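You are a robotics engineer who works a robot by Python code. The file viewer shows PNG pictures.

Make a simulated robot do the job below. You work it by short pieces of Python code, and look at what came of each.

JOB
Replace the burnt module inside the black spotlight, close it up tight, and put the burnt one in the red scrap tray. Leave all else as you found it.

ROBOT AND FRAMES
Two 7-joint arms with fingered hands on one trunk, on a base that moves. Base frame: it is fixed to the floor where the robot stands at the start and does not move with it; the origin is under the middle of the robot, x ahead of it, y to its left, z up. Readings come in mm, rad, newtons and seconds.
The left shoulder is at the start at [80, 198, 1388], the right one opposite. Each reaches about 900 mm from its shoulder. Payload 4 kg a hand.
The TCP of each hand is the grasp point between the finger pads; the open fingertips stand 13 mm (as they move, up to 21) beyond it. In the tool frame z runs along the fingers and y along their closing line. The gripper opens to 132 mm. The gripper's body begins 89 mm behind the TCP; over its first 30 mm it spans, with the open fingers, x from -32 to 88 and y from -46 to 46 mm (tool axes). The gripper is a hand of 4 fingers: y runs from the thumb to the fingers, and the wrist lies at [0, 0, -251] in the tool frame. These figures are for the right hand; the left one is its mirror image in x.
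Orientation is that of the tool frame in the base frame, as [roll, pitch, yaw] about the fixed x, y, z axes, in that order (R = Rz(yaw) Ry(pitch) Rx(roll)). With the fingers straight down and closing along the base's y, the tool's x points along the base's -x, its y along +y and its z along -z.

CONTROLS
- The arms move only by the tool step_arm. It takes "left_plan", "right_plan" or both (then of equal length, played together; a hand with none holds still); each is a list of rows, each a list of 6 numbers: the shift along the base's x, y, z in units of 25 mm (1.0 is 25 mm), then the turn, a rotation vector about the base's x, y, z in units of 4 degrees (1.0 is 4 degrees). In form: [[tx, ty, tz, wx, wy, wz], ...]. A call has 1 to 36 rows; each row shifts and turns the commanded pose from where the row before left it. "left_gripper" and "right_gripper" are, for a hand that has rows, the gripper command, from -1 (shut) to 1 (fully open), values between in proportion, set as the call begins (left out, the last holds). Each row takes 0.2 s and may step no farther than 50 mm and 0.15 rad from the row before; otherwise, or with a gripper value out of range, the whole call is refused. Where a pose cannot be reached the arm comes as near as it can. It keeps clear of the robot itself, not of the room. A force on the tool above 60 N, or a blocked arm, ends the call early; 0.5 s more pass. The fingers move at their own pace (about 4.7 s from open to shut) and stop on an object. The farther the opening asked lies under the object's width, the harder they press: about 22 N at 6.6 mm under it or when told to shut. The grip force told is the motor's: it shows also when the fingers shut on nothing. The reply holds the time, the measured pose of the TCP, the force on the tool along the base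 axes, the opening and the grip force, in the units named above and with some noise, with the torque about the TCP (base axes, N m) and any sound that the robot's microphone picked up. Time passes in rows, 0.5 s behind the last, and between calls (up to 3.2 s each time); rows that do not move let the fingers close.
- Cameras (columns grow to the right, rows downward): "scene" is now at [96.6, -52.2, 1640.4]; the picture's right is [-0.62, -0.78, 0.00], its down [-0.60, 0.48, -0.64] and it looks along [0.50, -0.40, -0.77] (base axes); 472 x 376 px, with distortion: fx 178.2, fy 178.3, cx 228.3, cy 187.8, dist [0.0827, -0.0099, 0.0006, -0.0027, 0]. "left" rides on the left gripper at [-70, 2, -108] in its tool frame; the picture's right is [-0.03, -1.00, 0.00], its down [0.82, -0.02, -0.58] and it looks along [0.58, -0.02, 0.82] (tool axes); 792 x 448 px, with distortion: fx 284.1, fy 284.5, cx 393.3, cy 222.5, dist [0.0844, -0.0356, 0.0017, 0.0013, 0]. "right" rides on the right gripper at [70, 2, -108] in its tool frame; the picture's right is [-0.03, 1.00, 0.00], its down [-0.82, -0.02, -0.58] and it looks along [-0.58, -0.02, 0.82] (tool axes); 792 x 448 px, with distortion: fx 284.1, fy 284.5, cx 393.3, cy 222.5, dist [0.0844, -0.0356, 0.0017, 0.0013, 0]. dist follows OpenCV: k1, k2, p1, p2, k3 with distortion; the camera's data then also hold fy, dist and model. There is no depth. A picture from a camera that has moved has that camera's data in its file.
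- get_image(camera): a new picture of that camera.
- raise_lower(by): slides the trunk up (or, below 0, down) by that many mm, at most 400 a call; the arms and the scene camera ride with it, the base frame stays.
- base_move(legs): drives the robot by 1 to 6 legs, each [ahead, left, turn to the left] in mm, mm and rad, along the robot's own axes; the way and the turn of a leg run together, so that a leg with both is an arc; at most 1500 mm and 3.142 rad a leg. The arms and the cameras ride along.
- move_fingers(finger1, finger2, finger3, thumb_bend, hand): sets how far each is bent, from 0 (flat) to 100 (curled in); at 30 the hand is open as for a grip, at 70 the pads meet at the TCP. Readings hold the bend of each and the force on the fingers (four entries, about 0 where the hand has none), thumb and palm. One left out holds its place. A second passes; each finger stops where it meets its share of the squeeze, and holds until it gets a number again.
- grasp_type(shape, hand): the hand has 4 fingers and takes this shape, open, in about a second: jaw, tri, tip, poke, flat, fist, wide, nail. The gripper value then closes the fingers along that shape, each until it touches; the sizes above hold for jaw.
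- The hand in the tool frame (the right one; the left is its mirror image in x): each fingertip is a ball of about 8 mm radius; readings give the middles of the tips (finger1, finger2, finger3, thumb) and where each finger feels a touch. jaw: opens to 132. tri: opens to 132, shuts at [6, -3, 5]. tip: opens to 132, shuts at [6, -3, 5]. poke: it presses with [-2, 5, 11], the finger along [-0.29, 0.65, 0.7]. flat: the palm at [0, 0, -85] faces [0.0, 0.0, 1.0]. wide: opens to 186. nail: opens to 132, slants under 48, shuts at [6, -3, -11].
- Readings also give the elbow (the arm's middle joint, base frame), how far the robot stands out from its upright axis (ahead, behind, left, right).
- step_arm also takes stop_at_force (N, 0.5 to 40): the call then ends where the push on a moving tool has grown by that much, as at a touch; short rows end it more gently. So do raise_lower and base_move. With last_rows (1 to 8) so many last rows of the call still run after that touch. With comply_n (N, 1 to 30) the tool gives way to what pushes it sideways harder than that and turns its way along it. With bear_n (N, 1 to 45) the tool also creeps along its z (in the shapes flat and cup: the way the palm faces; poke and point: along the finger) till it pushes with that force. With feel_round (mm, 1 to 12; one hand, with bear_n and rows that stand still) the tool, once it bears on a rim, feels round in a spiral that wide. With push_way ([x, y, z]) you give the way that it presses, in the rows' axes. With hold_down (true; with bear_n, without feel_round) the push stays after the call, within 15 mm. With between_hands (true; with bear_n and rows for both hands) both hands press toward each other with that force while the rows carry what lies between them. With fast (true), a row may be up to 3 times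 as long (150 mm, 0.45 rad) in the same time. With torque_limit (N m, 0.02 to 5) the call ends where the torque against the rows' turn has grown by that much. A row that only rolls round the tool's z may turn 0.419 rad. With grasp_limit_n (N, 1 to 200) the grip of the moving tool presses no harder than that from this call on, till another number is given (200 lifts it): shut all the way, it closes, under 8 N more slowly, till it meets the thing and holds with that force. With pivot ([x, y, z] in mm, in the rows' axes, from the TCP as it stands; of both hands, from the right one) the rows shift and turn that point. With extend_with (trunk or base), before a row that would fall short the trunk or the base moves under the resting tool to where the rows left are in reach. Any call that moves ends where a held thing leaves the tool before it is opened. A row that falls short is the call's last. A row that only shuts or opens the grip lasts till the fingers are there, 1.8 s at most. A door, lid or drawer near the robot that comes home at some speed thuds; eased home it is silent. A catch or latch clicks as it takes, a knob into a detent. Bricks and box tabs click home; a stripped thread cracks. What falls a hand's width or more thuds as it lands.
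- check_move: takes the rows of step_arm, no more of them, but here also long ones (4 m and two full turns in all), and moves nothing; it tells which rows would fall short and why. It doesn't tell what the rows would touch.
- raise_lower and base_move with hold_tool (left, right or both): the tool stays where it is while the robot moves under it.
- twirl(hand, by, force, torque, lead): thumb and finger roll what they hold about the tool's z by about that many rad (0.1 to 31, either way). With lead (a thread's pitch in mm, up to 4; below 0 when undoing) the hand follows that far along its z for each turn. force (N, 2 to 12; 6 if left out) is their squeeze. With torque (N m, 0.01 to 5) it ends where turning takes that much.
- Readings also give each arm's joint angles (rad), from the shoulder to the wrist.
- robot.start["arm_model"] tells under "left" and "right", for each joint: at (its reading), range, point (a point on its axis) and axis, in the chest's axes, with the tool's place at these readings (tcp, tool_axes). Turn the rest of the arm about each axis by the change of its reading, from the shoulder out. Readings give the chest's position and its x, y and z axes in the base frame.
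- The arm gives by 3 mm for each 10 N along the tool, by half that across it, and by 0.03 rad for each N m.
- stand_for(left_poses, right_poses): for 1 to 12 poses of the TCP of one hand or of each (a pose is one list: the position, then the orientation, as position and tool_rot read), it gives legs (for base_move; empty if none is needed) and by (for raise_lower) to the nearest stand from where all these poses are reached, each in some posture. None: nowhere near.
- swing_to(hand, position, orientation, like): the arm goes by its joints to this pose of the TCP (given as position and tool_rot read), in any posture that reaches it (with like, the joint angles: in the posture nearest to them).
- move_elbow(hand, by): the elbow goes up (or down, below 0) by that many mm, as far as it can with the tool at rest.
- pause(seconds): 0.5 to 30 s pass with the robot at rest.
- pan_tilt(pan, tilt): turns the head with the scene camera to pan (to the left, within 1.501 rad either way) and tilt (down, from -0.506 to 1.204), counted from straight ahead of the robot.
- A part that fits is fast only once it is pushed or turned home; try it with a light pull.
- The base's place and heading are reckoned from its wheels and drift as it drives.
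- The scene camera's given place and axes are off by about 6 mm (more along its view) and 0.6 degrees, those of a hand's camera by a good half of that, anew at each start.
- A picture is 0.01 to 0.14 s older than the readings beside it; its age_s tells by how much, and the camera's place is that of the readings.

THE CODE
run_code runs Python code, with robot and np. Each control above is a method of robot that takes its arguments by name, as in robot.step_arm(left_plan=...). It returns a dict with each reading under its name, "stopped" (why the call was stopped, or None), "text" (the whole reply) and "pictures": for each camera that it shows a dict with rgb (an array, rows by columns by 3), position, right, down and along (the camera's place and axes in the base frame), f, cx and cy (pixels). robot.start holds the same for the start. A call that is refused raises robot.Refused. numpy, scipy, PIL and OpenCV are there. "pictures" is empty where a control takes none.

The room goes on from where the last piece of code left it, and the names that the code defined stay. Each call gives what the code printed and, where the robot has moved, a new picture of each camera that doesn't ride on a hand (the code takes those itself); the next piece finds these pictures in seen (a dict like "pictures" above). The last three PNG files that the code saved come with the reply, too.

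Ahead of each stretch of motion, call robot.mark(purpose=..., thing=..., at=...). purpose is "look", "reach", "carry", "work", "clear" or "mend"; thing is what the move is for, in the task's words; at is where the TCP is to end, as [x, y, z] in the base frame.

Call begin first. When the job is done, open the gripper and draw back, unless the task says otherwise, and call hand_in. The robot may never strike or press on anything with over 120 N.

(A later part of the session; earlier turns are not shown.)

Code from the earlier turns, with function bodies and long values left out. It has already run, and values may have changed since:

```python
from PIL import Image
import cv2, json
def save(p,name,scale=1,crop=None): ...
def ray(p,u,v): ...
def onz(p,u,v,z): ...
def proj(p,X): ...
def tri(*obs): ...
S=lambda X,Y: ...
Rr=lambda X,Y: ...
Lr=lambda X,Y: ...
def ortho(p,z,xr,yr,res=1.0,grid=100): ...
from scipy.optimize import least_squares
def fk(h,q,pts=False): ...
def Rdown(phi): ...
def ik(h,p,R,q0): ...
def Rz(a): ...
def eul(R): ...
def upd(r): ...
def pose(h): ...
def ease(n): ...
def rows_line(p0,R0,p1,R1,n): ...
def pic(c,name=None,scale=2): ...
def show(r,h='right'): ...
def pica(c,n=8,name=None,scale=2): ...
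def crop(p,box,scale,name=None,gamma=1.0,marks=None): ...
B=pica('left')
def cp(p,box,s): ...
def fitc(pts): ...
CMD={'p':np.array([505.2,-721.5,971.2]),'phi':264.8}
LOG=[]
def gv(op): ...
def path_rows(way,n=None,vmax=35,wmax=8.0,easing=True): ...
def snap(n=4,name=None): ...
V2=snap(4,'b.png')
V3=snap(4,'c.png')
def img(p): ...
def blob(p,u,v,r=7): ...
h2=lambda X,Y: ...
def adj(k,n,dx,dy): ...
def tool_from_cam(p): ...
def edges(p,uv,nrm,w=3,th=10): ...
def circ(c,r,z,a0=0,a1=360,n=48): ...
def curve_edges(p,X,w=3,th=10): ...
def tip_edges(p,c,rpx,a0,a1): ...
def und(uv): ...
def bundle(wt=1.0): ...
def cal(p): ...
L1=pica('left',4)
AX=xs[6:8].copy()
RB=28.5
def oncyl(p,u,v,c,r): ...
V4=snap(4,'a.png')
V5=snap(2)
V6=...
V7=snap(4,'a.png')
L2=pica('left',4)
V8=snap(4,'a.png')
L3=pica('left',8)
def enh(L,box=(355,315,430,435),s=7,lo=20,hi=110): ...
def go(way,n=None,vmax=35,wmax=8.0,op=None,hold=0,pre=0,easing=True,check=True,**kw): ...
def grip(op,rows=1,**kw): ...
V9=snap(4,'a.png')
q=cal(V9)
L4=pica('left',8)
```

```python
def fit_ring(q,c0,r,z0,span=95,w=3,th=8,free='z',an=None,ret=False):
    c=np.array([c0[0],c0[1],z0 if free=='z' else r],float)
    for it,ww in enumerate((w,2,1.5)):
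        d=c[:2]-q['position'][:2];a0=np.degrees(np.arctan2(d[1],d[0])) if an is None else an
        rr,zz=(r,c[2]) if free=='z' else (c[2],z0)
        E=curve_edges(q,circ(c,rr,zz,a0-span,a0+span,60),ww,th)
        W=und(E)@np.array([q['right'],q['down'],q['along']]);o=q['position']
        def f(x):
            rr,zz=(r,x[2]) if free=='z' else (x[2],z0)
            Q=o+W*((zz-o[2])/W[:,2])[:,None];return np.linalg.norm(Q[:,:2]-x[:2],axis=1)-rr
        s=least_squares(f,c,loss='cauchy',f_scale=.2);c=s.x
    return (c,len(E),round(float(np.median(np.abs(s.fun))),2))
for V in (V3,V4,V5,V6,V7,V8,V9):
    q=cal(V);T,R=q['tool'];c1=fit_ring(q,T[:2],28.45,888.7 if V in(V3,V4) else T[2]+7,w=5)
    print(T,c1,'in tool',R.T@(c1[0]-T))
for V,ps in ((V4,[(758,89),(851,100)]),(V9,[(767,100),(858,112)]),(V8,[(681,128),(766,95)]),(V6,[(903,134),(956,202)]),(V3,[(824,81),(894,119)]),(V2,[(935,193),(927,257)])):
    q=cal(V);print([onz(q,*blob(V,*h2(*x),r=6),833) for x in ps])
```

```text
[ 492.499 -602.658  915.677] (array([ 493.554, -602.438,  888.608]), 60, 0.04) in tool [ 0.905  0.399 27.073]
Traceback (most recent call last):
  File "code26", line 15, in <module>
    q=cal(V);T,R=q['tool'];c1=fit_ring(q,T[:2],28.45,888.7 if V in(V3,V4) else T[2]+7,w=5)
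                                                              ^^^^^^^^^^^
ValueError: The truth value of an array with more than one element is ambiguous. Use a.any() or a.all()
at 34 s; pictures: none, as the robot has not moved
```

```python
for i,V in enumerate((V3,V4,V5,V6,V7,V8,V9)):
    q=cal(V);T,R=q['tool'];c1=fit_ring(q,T[:2],28.45,888.7 if i<2 else T[2]+7,w=5)
    print(T,c1,'in tool',R.T@(c1[0]-T))
for V,ps in ((V4,[(758,89),(851,100)]),(V9,[(767,100),(858,112)]),(V8,[(681,128),(766,95)]),(V6,[(903,134),(956,202)]),(V3,[(824,81),(894,119)]),(V2,[(935,193),(927,257)])):
    q=cal(V);print([onz(q,*blob(V,*h2(*x),r=6),833) for x in ps])
```

```text
[ 492.499 -602.658  915.677] (array([ 493.554, -602.438,  888.608]), 60, 0.04) in tool [ 0.905  0.399 27.073]
[ 493.189 -603.499  881.761] (array([ 493.249, -602.05 ,  889.041]), 60, 0.05) in tool [ 0.568 -1.314 -7.283]
[ 494.764 -602.445  881.272] (array([ 494.801, -602.589,  888.728]), 54, 0.06) in tool [-0.049  0.163 -7.456]
[ 494.581 -603.106  881.984] (array([ 494.636, -603.053,  889.32 ]), 52, 0.08) in tool [ 0.035 -0.036 -7.336]
[ 494.45  -602.311  882.867] (array([ 495.043, -601.917,  889.994]), 39, 0.11) in tool [-0.67   0.192 -7.129]
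[ 494.55  -602.858  884.372] (array([ 494.426, -603.025,  891.687]), 53, 0.04) in tool [-0.168  0.19  -7.314]
[ 495.617 -601.282  881.352] (array([ 494.302, -602.636,  889.495]), 58, 0.04) in tool [-1.791  0.77  -8.128]
[array([ 537.048, -579.848,  833.   ]), array([ 542.4  , -599.842,  833.   ])]
[array([ 538.288, -580.024,  833.   ]), array([ 543.522, -600.006,  833.   ])]
[array([ 537.745, -580.834,  833.   ]), array([ 542.944, -600.921,  833.   ])]
[array([ 537.156, -579.967,  833.   ]), array([ 542.601, -599.859,  833.   ])]
[array([ 537.447, -580.178,  833.   ]), array([ 542.649, -600.258,  833.   ])]
[array([ 537.21 , -579.418,  833.   ]), array([ 542.366, -600.03 ,  833.   ])]
at 34 s; pictures: none, as the robot has not moved
```

```python
def sync(V,corr=(0,0,0)):
    CMD['p']=cal(V)['tool'][0]+np.array(corr,float)
sync(V9,(-.8,0,0))
AX=np.array([493.6,-602.4])
r=go([(AX[0],AX[1],882.2,22)],n=1,op=0,hold=3,check=False)
r=go([(AX[0],AX[1],882.5,190)],wmax=20,torque_limit=1.0);V10=snap(2);print(cal(V10)['tool'][0])
if not r['stopped'] and abs(r['right_ft_force'][2])<4:
    r=go([(AX[0],AX[1],882.9,358)],wmax=20,torque_limit=1.0);V11=snap(4,'a.png');print(cal(V11)['tool'][0])
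L5=pica('left',8)
Image.fromarray(np.hstack([enh(L,lo=15,hi=70) for L in (B,L4,L5)])).save('b.png')
```

```text
rows 4
t 34.9 stopped None
right pos [ 492.7 -604.1  882.4] phi 22.1 z [-0.005 -0.005 -1.   ] F [0.6, 0.7, 0.1] T [0.0, -0.02, -0.01] open 43.9 grip 22.0
 q [0.38, -0.202, 0.45, 1.791, 1.908, 2.789, 2.716] ff [7.2, 6.6, 7.3, 0.0, 7.2, 0.1] chest [107.3, -282.7, 1347.7]
 extra {'left_mean force': [0.06, 0.18, -0.19], 'right_mean force': [-0.21, 0.3, 0.42], 'right_touch': [[15.4, 24.6, 5.2], [-14.6, 23.2, 4.3], [-15.9, -23.6, 5.2], [16.5, -24.4, 5.1]], "right joints allow a turn about the tool's z of": [0.349, -5.061]}
 meas-cmd [-0.9 -1.7  0.2] 0.06
rows 11
t 37.9 stopped None
right pos [ 492.4 -601.3  881.9] phi 190.2 z [ 0.002  0.006 -1.   ] F [1.4, 2.3, 0.2] T [0.08, -0.02, -0.05] open 41.4 grip 21.7
 q [0.387, -0.527, 1.045, 1.37, 2.224, 2.419, 0.084] ff [21.6, 21.0, 20.0, 0.0, 20.1, 0.0] chest [107.5, -282.2, 1347.8]
 extra {'right_touch': [[16.2, 24.4, 5.2], [-15.5, 23.2, 4.9], [-14.9, -24.3, 5.1], [16.7, -23.4, 5.5]], "right joints allow a turn about the tool's z of": [3.142, -2.094]}
 meas-cmd [-1.2  1.1 -0.6] 0.18
pic 21 right [ 423.8 -614.1  992.4] sd [0. 0. 0.] tcp [ 492.4 -601.3  881.9] 0
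[ 492.789 -602.934  884.204]
rows 11
t 40.6 stopped None
right pos [ 491.6 -602.7  883.1] phi 357.9 z [-0.005  0.001 -1.   ] F [-1.3, 0.9, -0.6] T [-0.01, -0.03, -0.01] open 41.7 grip 21.7
 q [0.384, -0.731, 1.44, 1.042, 2.374, 2.185, -2.686] ff [21.3, 22.0, 21.7, 0.0, 23.4, 0.0] chest [105.8, -281.8, 1345.7]
 extra {'right_touch': [[15.7, 23.8, 4.6], [-16.1, 23.6, 4.3], [-16.3, -23.5, 4.9], [16.7, -25.6, 5.3]], "right joints allow a turn about the tool's z of": [6.109, 0.0]}
 meas-cmd [-2.  -0.3  0.2] -0.06
pic 22 right [ 563.7 -608.   992.3] sd [0. 0. 0.] tcp [ 491.6 -602.7  883.1] 0
[ 493.368 -603.493  884.487]
pic 23 left [ 366.7 -208.9 1043.3] sd [0. 0. 0.] tcp [ 491.6 -602.7  883.1] 0
at 41 s; pictures: scene, a.png, b.png
```

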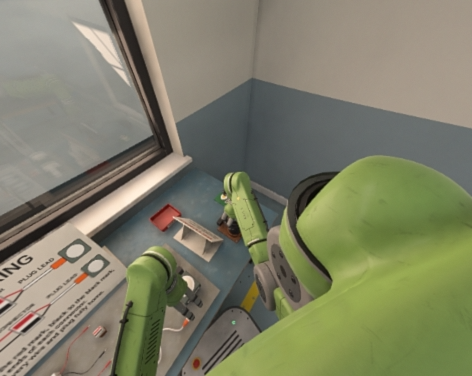

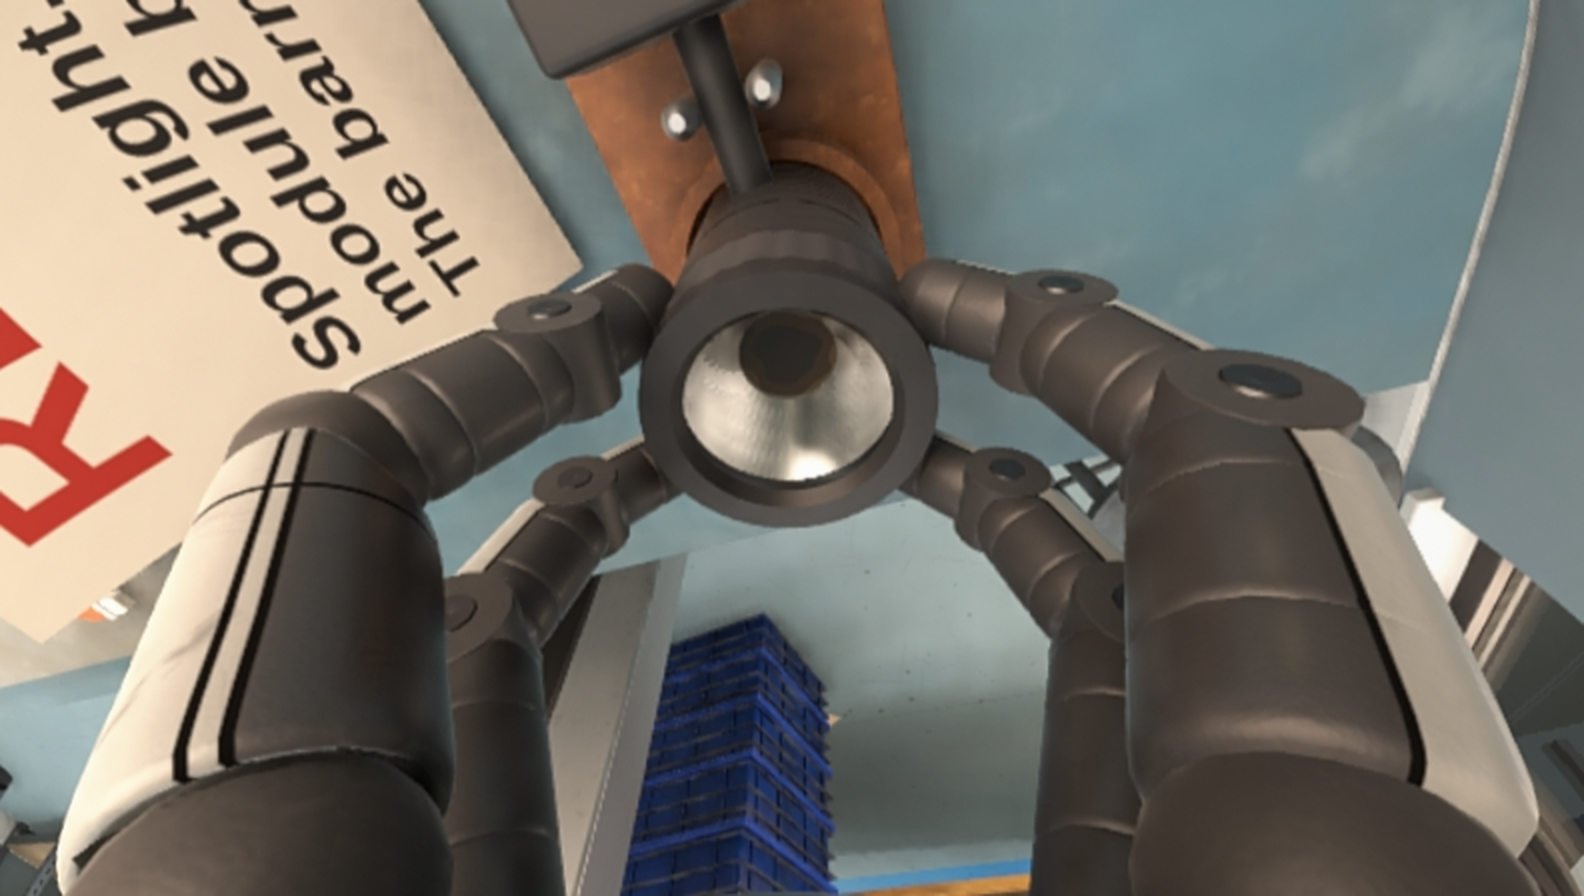

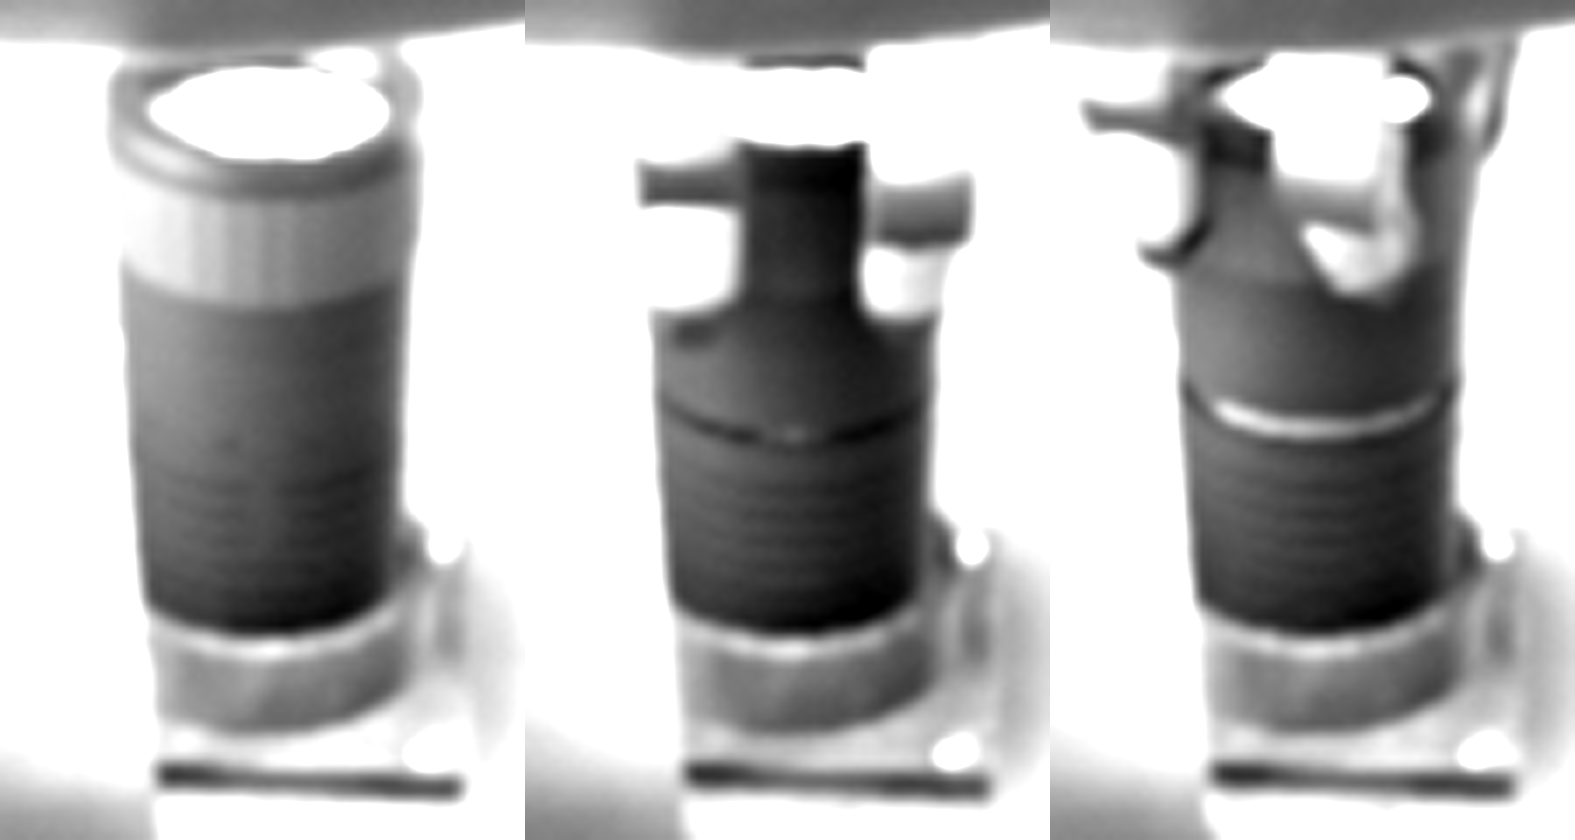

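```python
sync(V11)
r=go([(AX[0],-603.0,887.5,358)],n=2,hold=3);V12=snap(4,'a.png');print(cal(V12)['tool'][0])
L6=pica('left',8)
Image.fromarray(np.hstack([enh(L,lo=15,hi=90) for L in (B,L5,L6)])).save('b.png')
```

```text
rows 5
t 42.1 stopped None
right pos [ 492.2 -602.5  884.6] phi 357.7 z [-0.008  0.002 -1.   ] F [0.3, 0.9, -4.2] T [0.01, 0.06, 0.0] open 41.8 grip 22.4
 q [0.382, -0.73, 1.445, 1.038, 2.368, 2.194, -2.686] ff [21.1, 22.0, 21.4, 0.0, 23.5, 0.0] chest [106.1, -282.4, 1345.6]
 extra {'left_mean force': [-0.06, -0.02, 0.43], 'right_mean force': [-0.55, 0.26, -4.44], 'right_touch': [[16.2, 24.0, 5.0], [-15.1, 23.1, 5.1], [-16.3, -24.3, 5.0], [15.9, -25.0, 4.7]], "right joints allow a turn about the tool's z of": [6.109, 0.0]}
 meas-cmd [-1.4  0.5 -2.9] -0.29
pic 24 right [ 564.1 -606.8  992.4] sd [0. 0. 0.] tcp [ 492.2 -602.5  884.6] 0
[ 493.316 -602.09   884.892]
pic 25 left [ 366.7 -209.6 1044.7] sd [0. 0. 0.] tcp [ 492.2 -602.5  884.6] 0
at 42 s; pictures: scene, a.png, b.png
```

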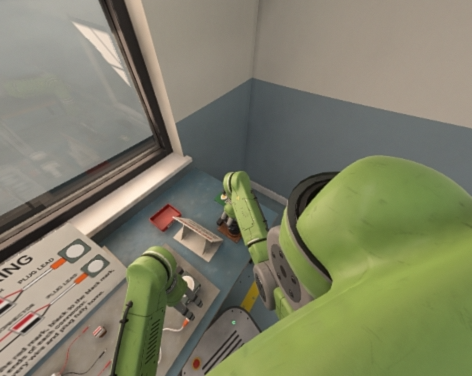

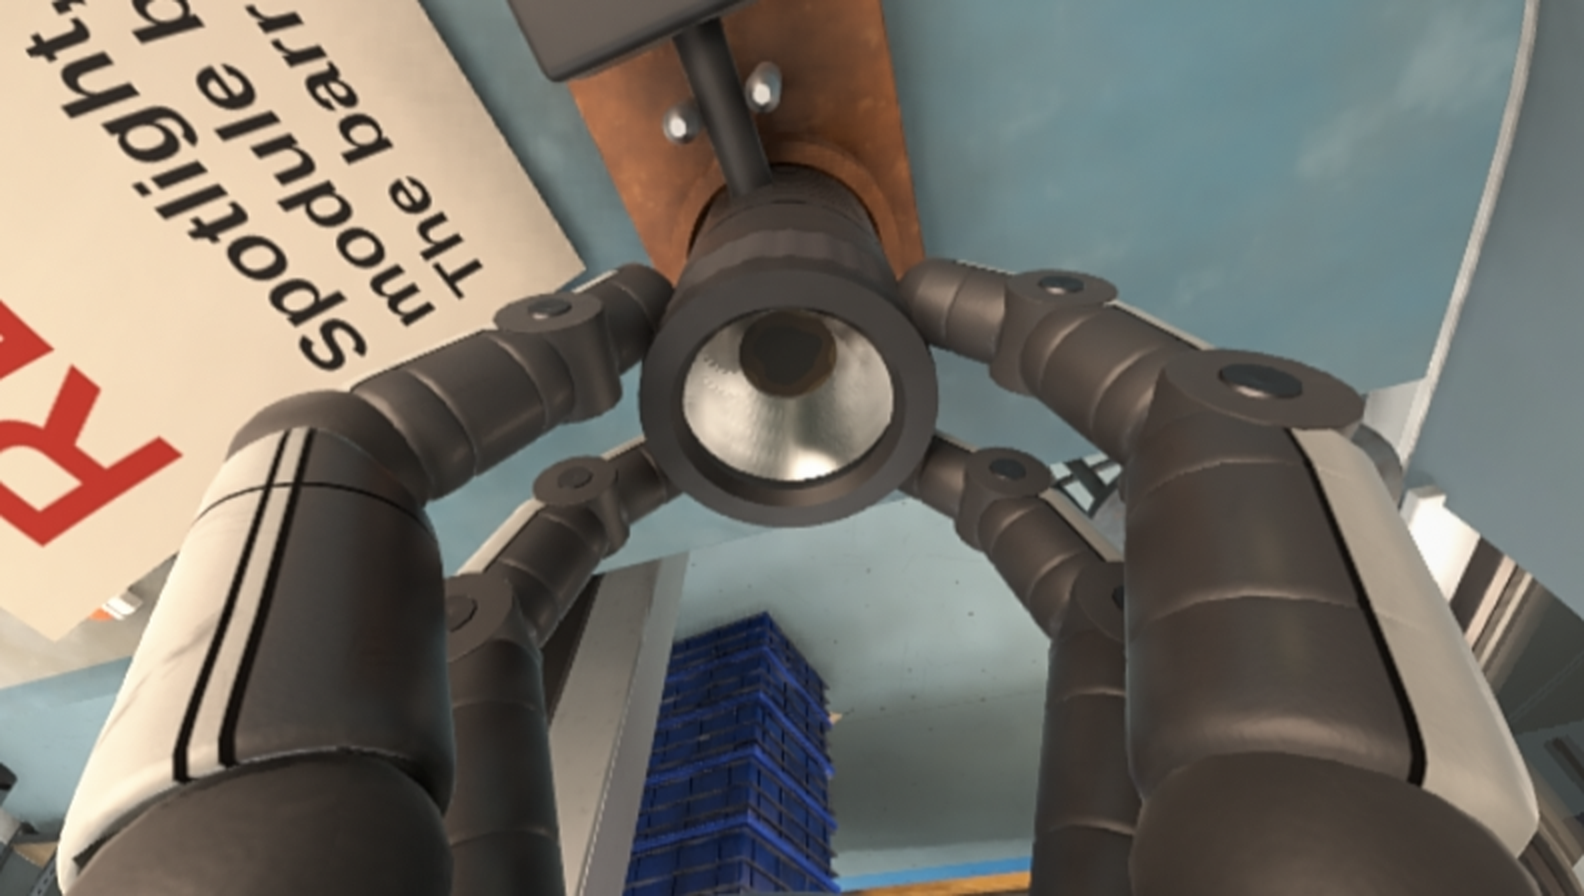

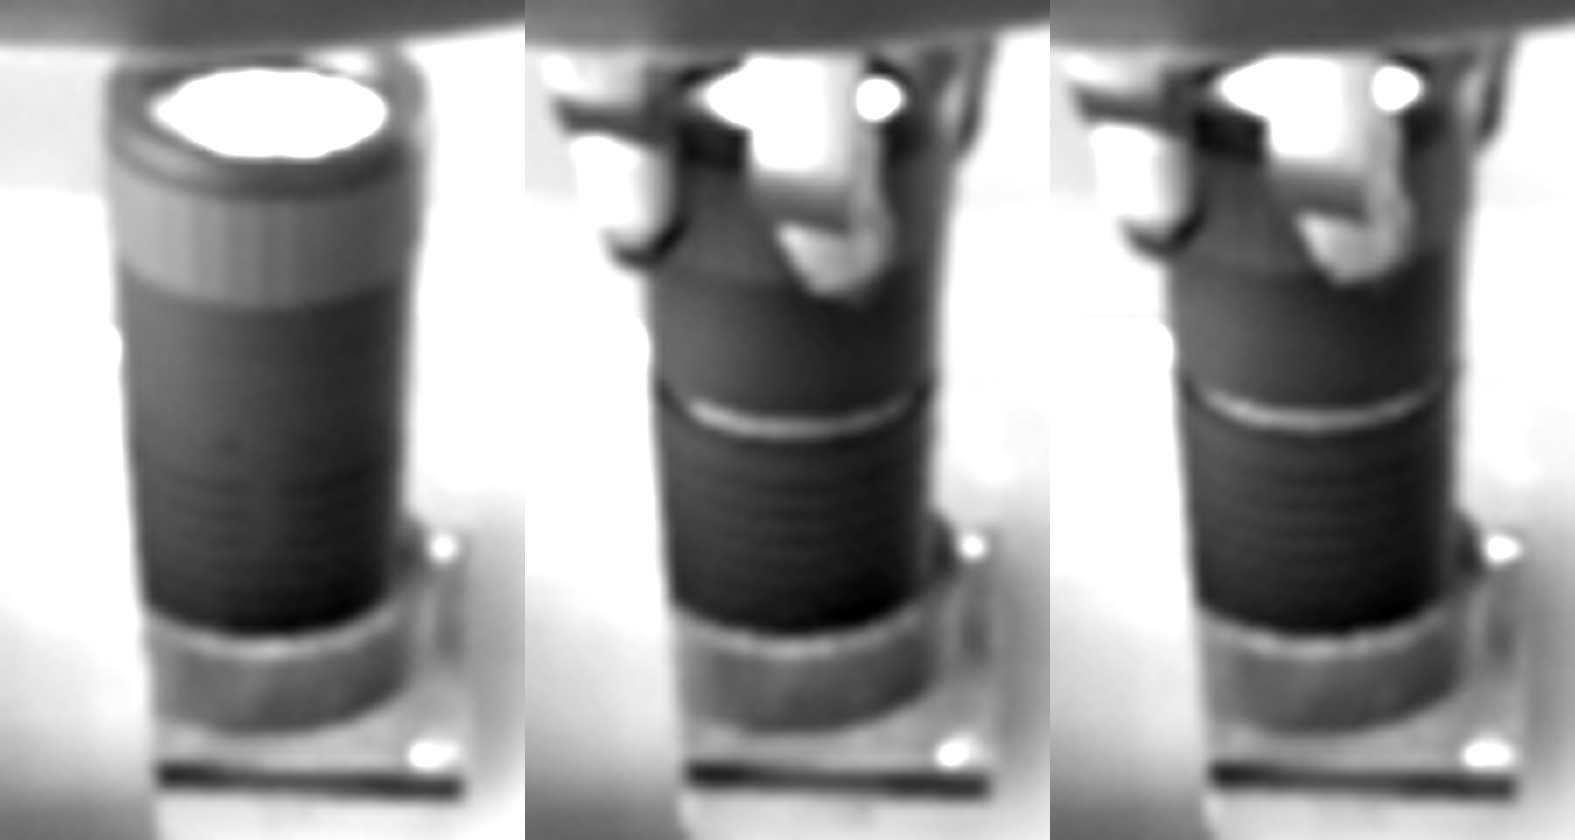

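```python
def raw(rows,**kw):
    rows=[list(map(float,x)) for x in rows]
    r=upd(robot.step_arm(right_plan=rows,**kw));show(r);d=np.sum(rows,0)
    if not r['stopped']: CMD['p']=CMD['p']+d[:3]*25;CMD['phi']+=d[5]*4
    print(' cmd',CMD);return r
def turn_rows(dphi,dp=(0,0,0),wmax=22):
    n=1
    while np.abs(np.diff(ease(n))*dphi).max()>wmax: n+=1
    return [[dp[0]/25*k,dp[1]/25*k,dp[2]/25*k,0,0,dphi/4*k] for k in np.diff(ease(n))]
r=raw([[0,0,-2.6/25,0,0,0],[0]*6,[0]*6,[0]*6]+turn_rows(-336,(0,0,0.2)),right_gripper=gv(62))
V13=snap(4);q=cal(V13);T,R=q['tool'];c1=fit_ring(q,T[:2],28.45,891,w=5);print(T,c1,c1[0]-T)
```

```text
t 47.6 stopped None
right pos [ 491.5 -601.7  883.7] phi 21.9 z [-0.002 -0.    -1.   ] F [-0.2, -0.1, 0.7] T [-0.02, 0.01, -0.02] open 62.4 grip 0.0
 q [0.38, -0.182, 0.408, 1.826, 1.871, 2.831, 2.681] ff [0.0, 0.0, 0.0, 0.1, 0.1, 0.1] chest [105.9, -280.9, 1346.8]
 extra {"right joints allow a turn about the tool's z of": [0.349, -4.887]}
 cmd {'p': array([ 493.6, -603. ,  885.1]), 'phi': np.float64(22.000000000000057)}
pic 26 right [ 558.8 -579.4  991.2] sd [0. 0. 0.] tcp [ 491.5 -601.7  883.7] 0
[ 492.833 -603.822  883.299] (array([ 493.737, -603.844,  890.498]), 59, 0.04) [ 0.904 -0.022  7.198]
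at 48 s; pictures: scene
```

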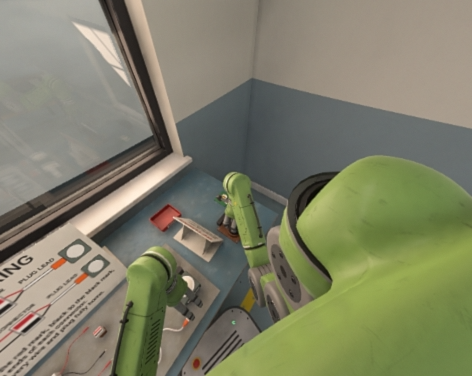

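```python
r=raw([[0.7/25,0,0,0,0,0]]+[[0]*6]*3,right_gripper=-1)
r=raw(turn_rows(336,(0,0,3.2))+[[0]*6]*3,torque_limit=1.0);V14=snap(4,'a.png');print(cal(V14)['tool'][0])
L7=pica('left',8)
Image.fromarray(np.hstack([enh(L,lo=15,hi=90) for L in (L5,L6,L7)])).save('b.png')
```

```text
t 49.5 stopped None
right pos [ 492.5 -601.4  882.1] phi 22.1 z [-0.003 -0.002 -1.   ] F [-0.3, 0.0, 0.2] T [0.0, 0.01, 0.0] open 42.5 grip 22.1
 q [0.38, -0.176, 0.405, 1.824, 1.874, 2.827, 2.681] ff [19.9, 20.4, 19.1, 0.1, 21.3, 0.0] chest [106.1, -281.0, 1346.8]
 extra {'left_mean force': [-0.1, -0.18, 0.21], 'right_mean force': [0.01, 0.57, 0.0], 'right_touch': [[15.7, 23.1, 4.8], [-16.3, 23.8, 3.3], [-16.0, -24.1, 5.0], [16.9, -24.2, 3.6]], "right joints allow a turn about the tool's z of": [0.349, -5.76]}
 cmd {'p': array([ 494.3, -603. ,  885.1]), 'phi': np.float64(22.000000000000057)}
t 54.4 stopped None
right pos [ 493.4 -601.7  884.7] phi 358.2 z [-0.006  0.001 -1.   ] F [0.1, -0.1, -3.4] T [-0.05, 0.03, -0.03] open 42.5 grip 22.2
 q [0.379, -0.703, 1.388, 1.077, 2.358, 2.206, -2.7] ff [20.0, 20.9, 19.5, 0.1, 21.2, 0.0] chest [107.6, -282.4, 1349.8]
 extra {'left_mean force': [-0.41, 0.11, 0.1], 'right_mean force': [0.37, 0.14, -4.47], 'right_touch': [[15.9, 24.0, 4.9], [-15.3, 23.9, 4.3], [-16.1, -24.1, 4.6], [17.3, -23.8, 4.1]], "right joints allow a turn about the tool's z of": [6.109, -0.175]}
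 cmd {'p': array([ 494.3, -603. ,  888.3]), 'phi': np.float64(358.0)}
pic 27 right [ 564.8 -606.4  993.9] sd [0. 0. 0.] tcp [ 493.4 -601.7  884.7] 0
[ 494.09  -602.321  886.317]
pic 28 left [ 366.8 -209.7 1044.6] sd [0. 0. 0.] tcp [ 493.4 -601.7  884.7] 0
at 54 s; pictures: scene, a.png, b.png
```

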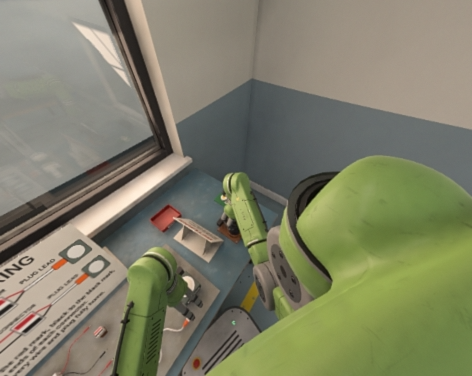

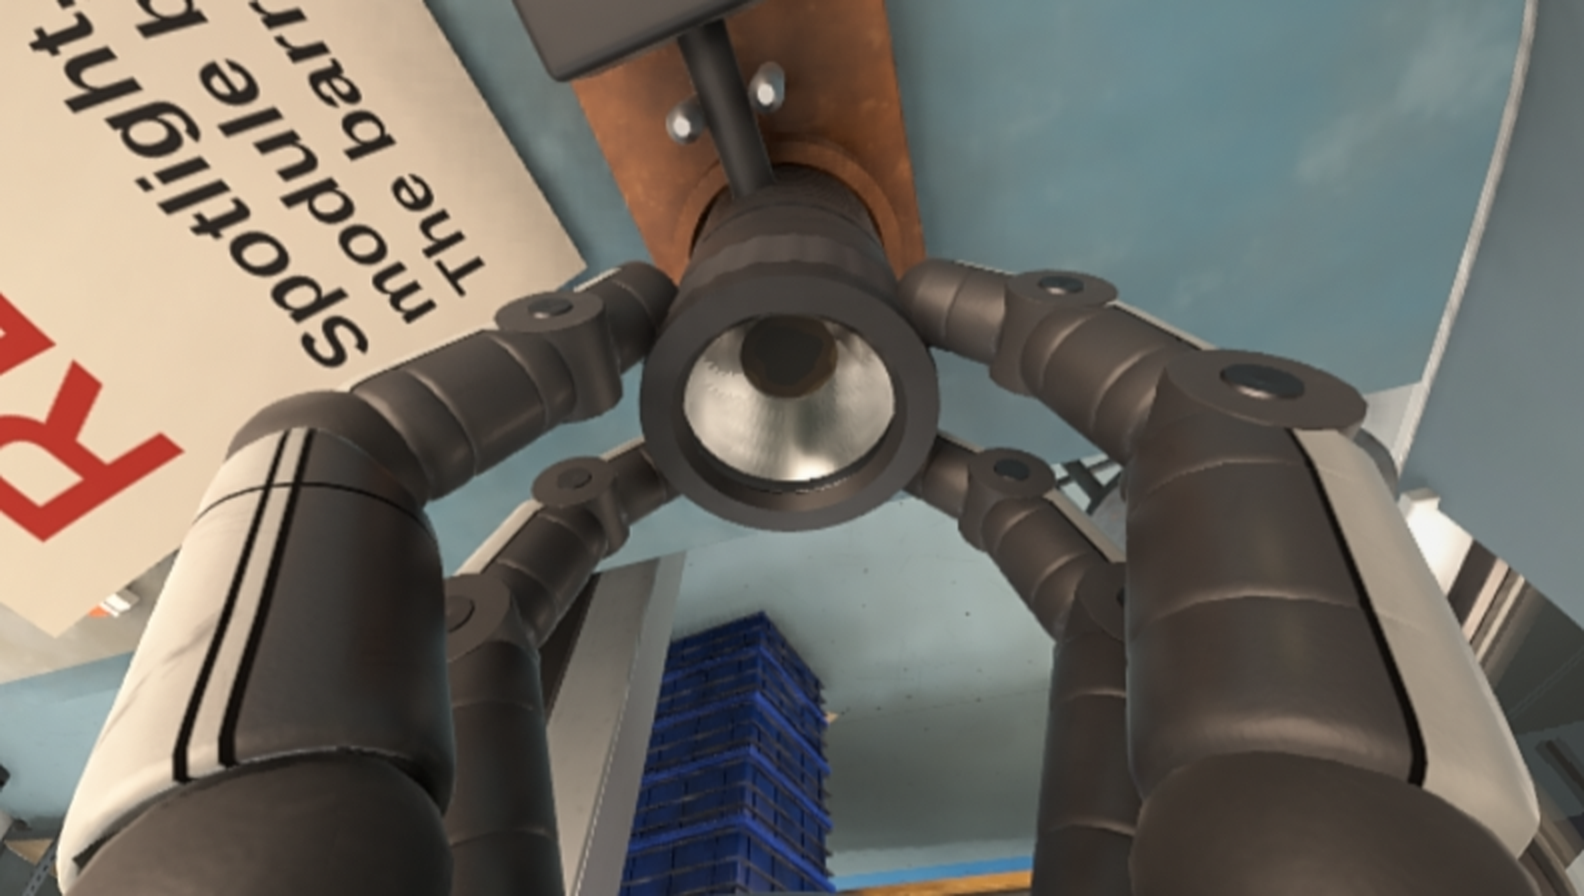

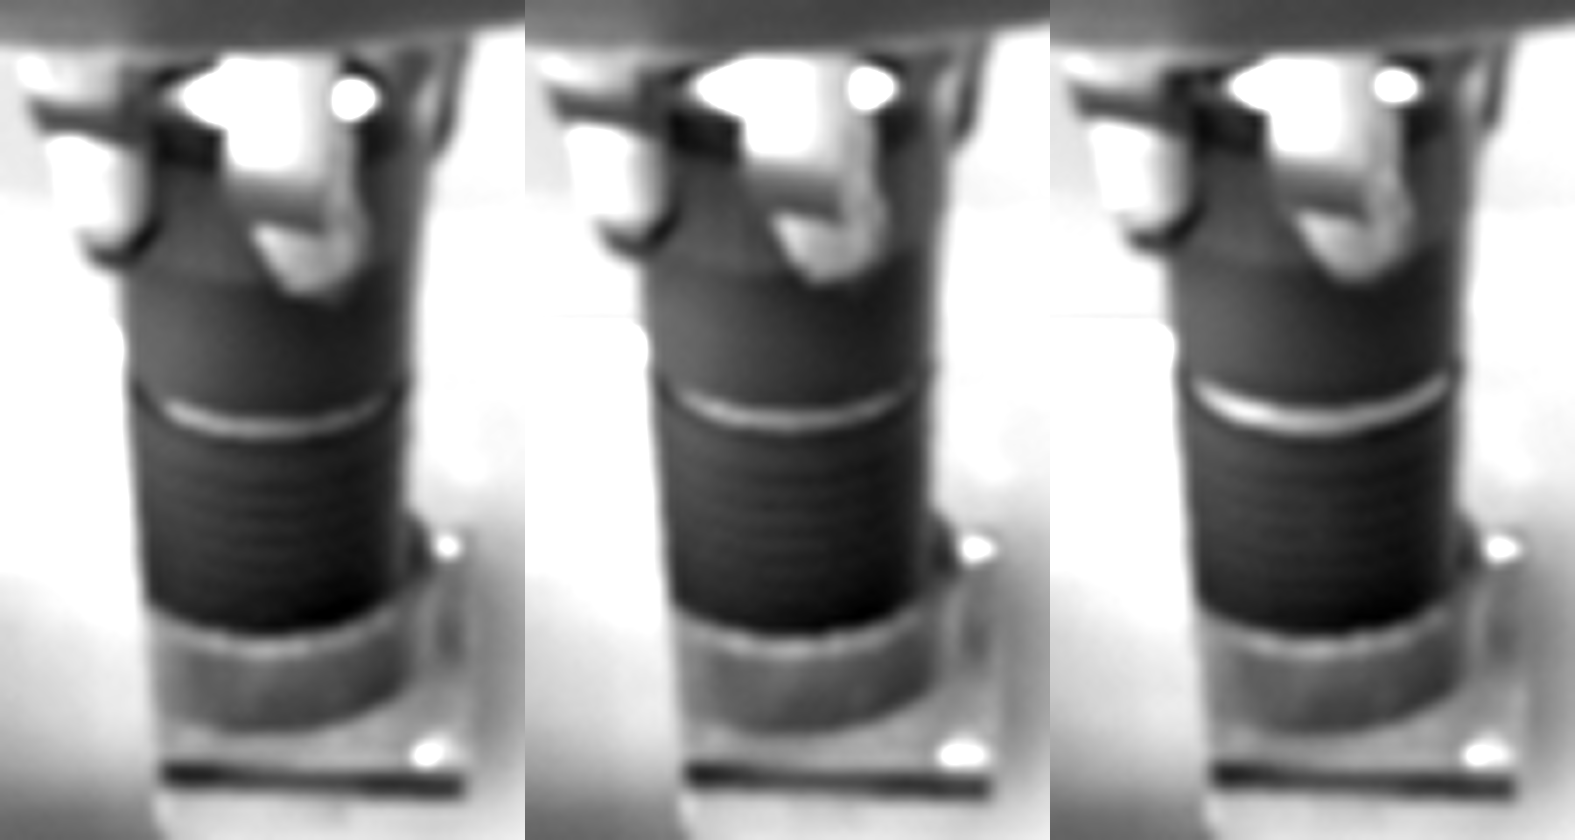

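```python
r=raw([[0,0,-2.0/25,0,0,0],[0]*6,[0]*6,[0]*6]+turn_rows(-336,(0,0,0)),right_gripper=gv(62))
V15=snap(4);q=cal(V15);T,R=q['tool'];c1=fit_ring(q,T[:2],28.45,891.5,w=5);print(T,c1,c1[0]-T)
d=np.clip((c1[0]-T)[:2]*.8,-1.5,1.5)
r=raw([[d[0]/25,d[1]/25,0,0,0,0]]+[[0]*6]*3,right_gripper=-1)
r=raw(turn_rows(168,(0,0,2.0))+[[0]*6]*2,torque_limit=1.0);V16=snap(4,'a.png');print(cal(V16)['tool'][0])
L8=pica('left',8)
Image.fromarray(np.hstack([enh(L,lo=15,hi=90) for L in (L5,L7,L8)])).save('b.png')
```

```text
t 59.8 stopped None
right pos [ 493.2 -601.3  884.2] phi 21.9 z [-0.005  0.002 -1.   ] F [0.7, -0.8, 0.8] T [0.02, 0.03, -0.01] open 62.1 grip 0.1
 q [0.38, -0.12, 0.298, 1.883, 1.833, 2.876, 2.639] ff [0.1, 0.0, 0.0, 0.0, 0.0, 0.0] chest [107.2, -282.0, 1349.8]
 extra {"right joints allow a turn about the tool's z of": [0.349, -5.061]}
 cmd {'p': array([ 494.3, -603. ,  886.3]), 'phi': np.float64(22.000000000000057)}
pic 29 right [ 560.  -579.4  992.2] sd [0. 0. 0.] tcp [ 493.2 -601.3  884.2] 0
[ 493.927 -603.263  884.239] (array([ 493.129, -603.619,  891.617]), 58, 0.04) [-0.799 -0.356  7.378]
t 61.7 stopped None
right pos [ 492.2 -603.   883.2] phi 22.2 z [-0.004  0.002 -1.   ] F [-0.4, 0.5, 0.0] T [0.05, -0.01, 0.04] open 42.8 grip 22.3
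 q [0.384, -0.12, 0.298, 1.881, 1.834, 2.876, 2.632] ff [21.0, 20.1, 19.2, 0.1, 18.8, 0.0] chest [107.4, -282.1, 1349.8]
 extra {'left_mean force': [-0.15, 0.06, 0.09], 'right_mean force': [-0.16, 0.46, -0.25], 'right_touch': [[15.9, 24.3, 4.6], [-15.6, 22.9, 3.9], [-15.2, -24.8, 5.3], [17.3, -23.8, 4.3]], "right joints allow a turn about the tool's z of": [0.349, -6.109]}
 cmd {'p': array([ 493.661, -603.285,  886.3  ]), 'phi': np.float64(22.000000000000057)}
t 64.8 stopped None
right pos [ 493.  -603.   886.2] phi 190.0 z [ 0.001  0.007 -1.   ] F [1.2, 1.3, -0.5] T [0.08, 0.02, 0.0] open 42.4 grip 22.3
 q [0.389, -0.422, 0.852, 1.518, 2.133, 2.541, -0.009] ff [21.8, 22.8, 21.6, 0.0, 22.7, 0.0] chest [107.2, -282.0, 1349.8]
 extra {'left_mean force': [0.02, 0.07, -0.16], 'right_mean force': [0.1, 1.34, -0.18], 'right_touch': [[15.6, 24.5, 5.1], [-15.4, 23.2, 3.9], [-15.3, -25.5, 4.8], [15.7, -23.3, 4.2]], "right joints allow a turn about the tool's z of": [3.142, -2.793]}
 cmd {'p': array([ 493.661, -603.285,  888.3  ]), 'phi': np.float64(190.00000000000006)}
pic 30 right [ 423.5 -614.9  995.3] sd [0. 0. 0.] tcp [ 493.  -603.   886.2] 0
[ 492.719 -603.851  887.239]
pic 31 left [ 366.4 -209.2 1044.7] sd [0. 0. 0.] tcp [ 493.  -603.   886.2] 0
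at 65 s; pictures: scene, a.png, b.png
```

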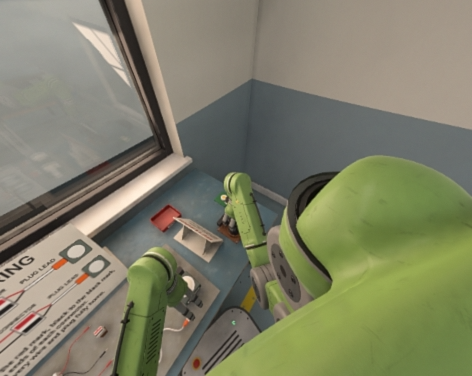

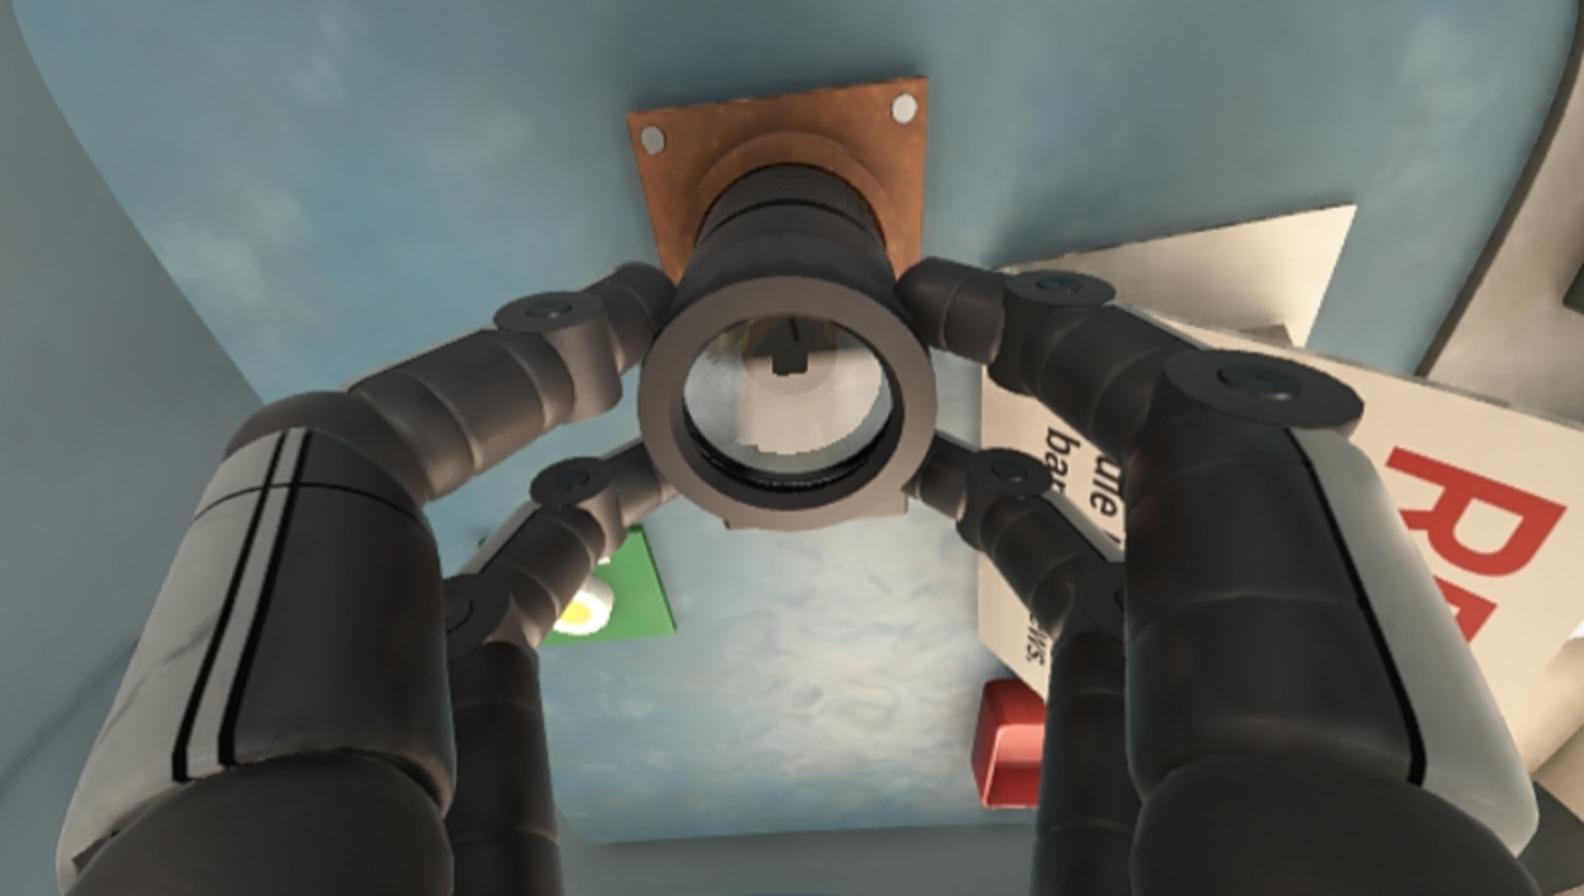

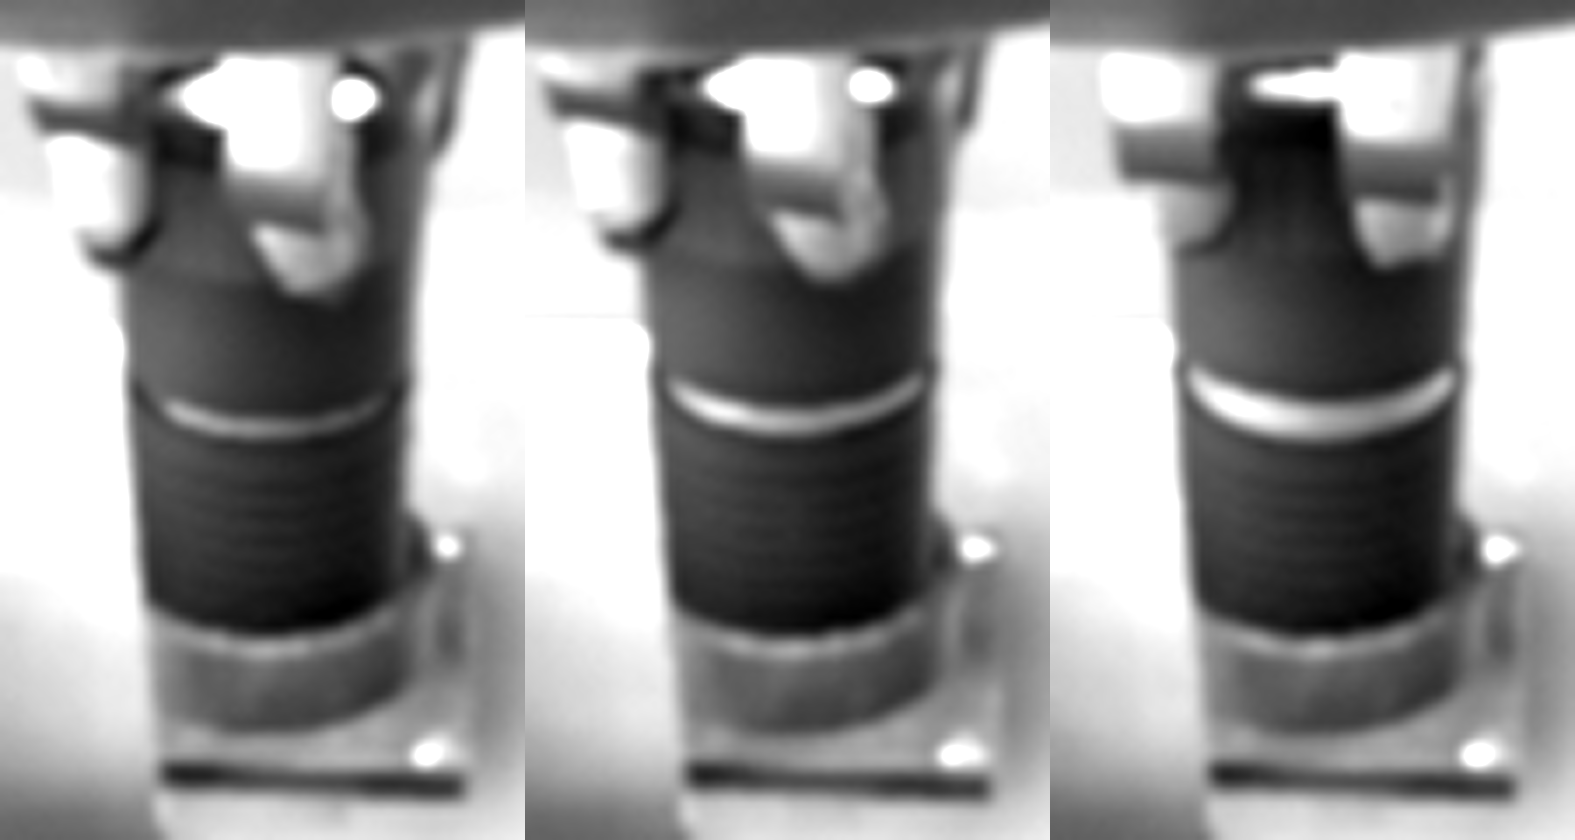

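```python
robot.mark(purpose='carry',thing='barrel of the black spotlight',at=[493,-603,950])
r=raw([[0,0.1/25,2/25,0,0,0]]*5+[[0]*6]*2,stop_at_force=3);V17=snap(4,'a.png');print(cal(V17)['tool'][0])
L9=pica('left',8)
crop(L9,(340,310,450,448),7,'b.png',0.6)
```

```text
t 66.7 stopped None
right pos [ 493.4 -602.8  896.8] phi 190.1 z [ 0.002  0.005 -1.   ] F [0.0, -0.5, -1.1] T [0.0, -0.03, -0.02] open 42.4 grip 22.0
 q [0.386, -0.436, 0.895, 1.506, 2.1, 2.581, -0.038] ff [21.7, 22.4, 21.8, 0.0, 23.2, 0.0] chest [107.3, -282.3, 1349.8]
 extra {'left_mean force': [-0.17, -0.08, -0.13], 'right_mean force': [-0.05, -0.06, -0.97], 'right_touch': [[15.8, 23.9, 4.5], [-16.1, 24.1, 3.7], [-15.3, -25.1, 4.8], [15.4, -23.7, 3.8]], "right joints allow a turn about the tool's z of": [3.142, -3.142]}
 cmd {'p': array([ 493.661, -602.785,  898.3  ]), 'phi': np.float64(190.00000000000006)}
pic 32 right [ 425.  -613.7 1004.5] sd [0. 0. 0.] tcp [ 493.4 -602.8  896.8] 0
[ 494.216 -602.742  896.428]
pic 33 left [ 366.5 -209.4 1044.7] sd [0. 0. 0.] tcp [ 493.4 -602.8  896.8] 0
at 67 s; pictures: scene, a.png, b.png
```

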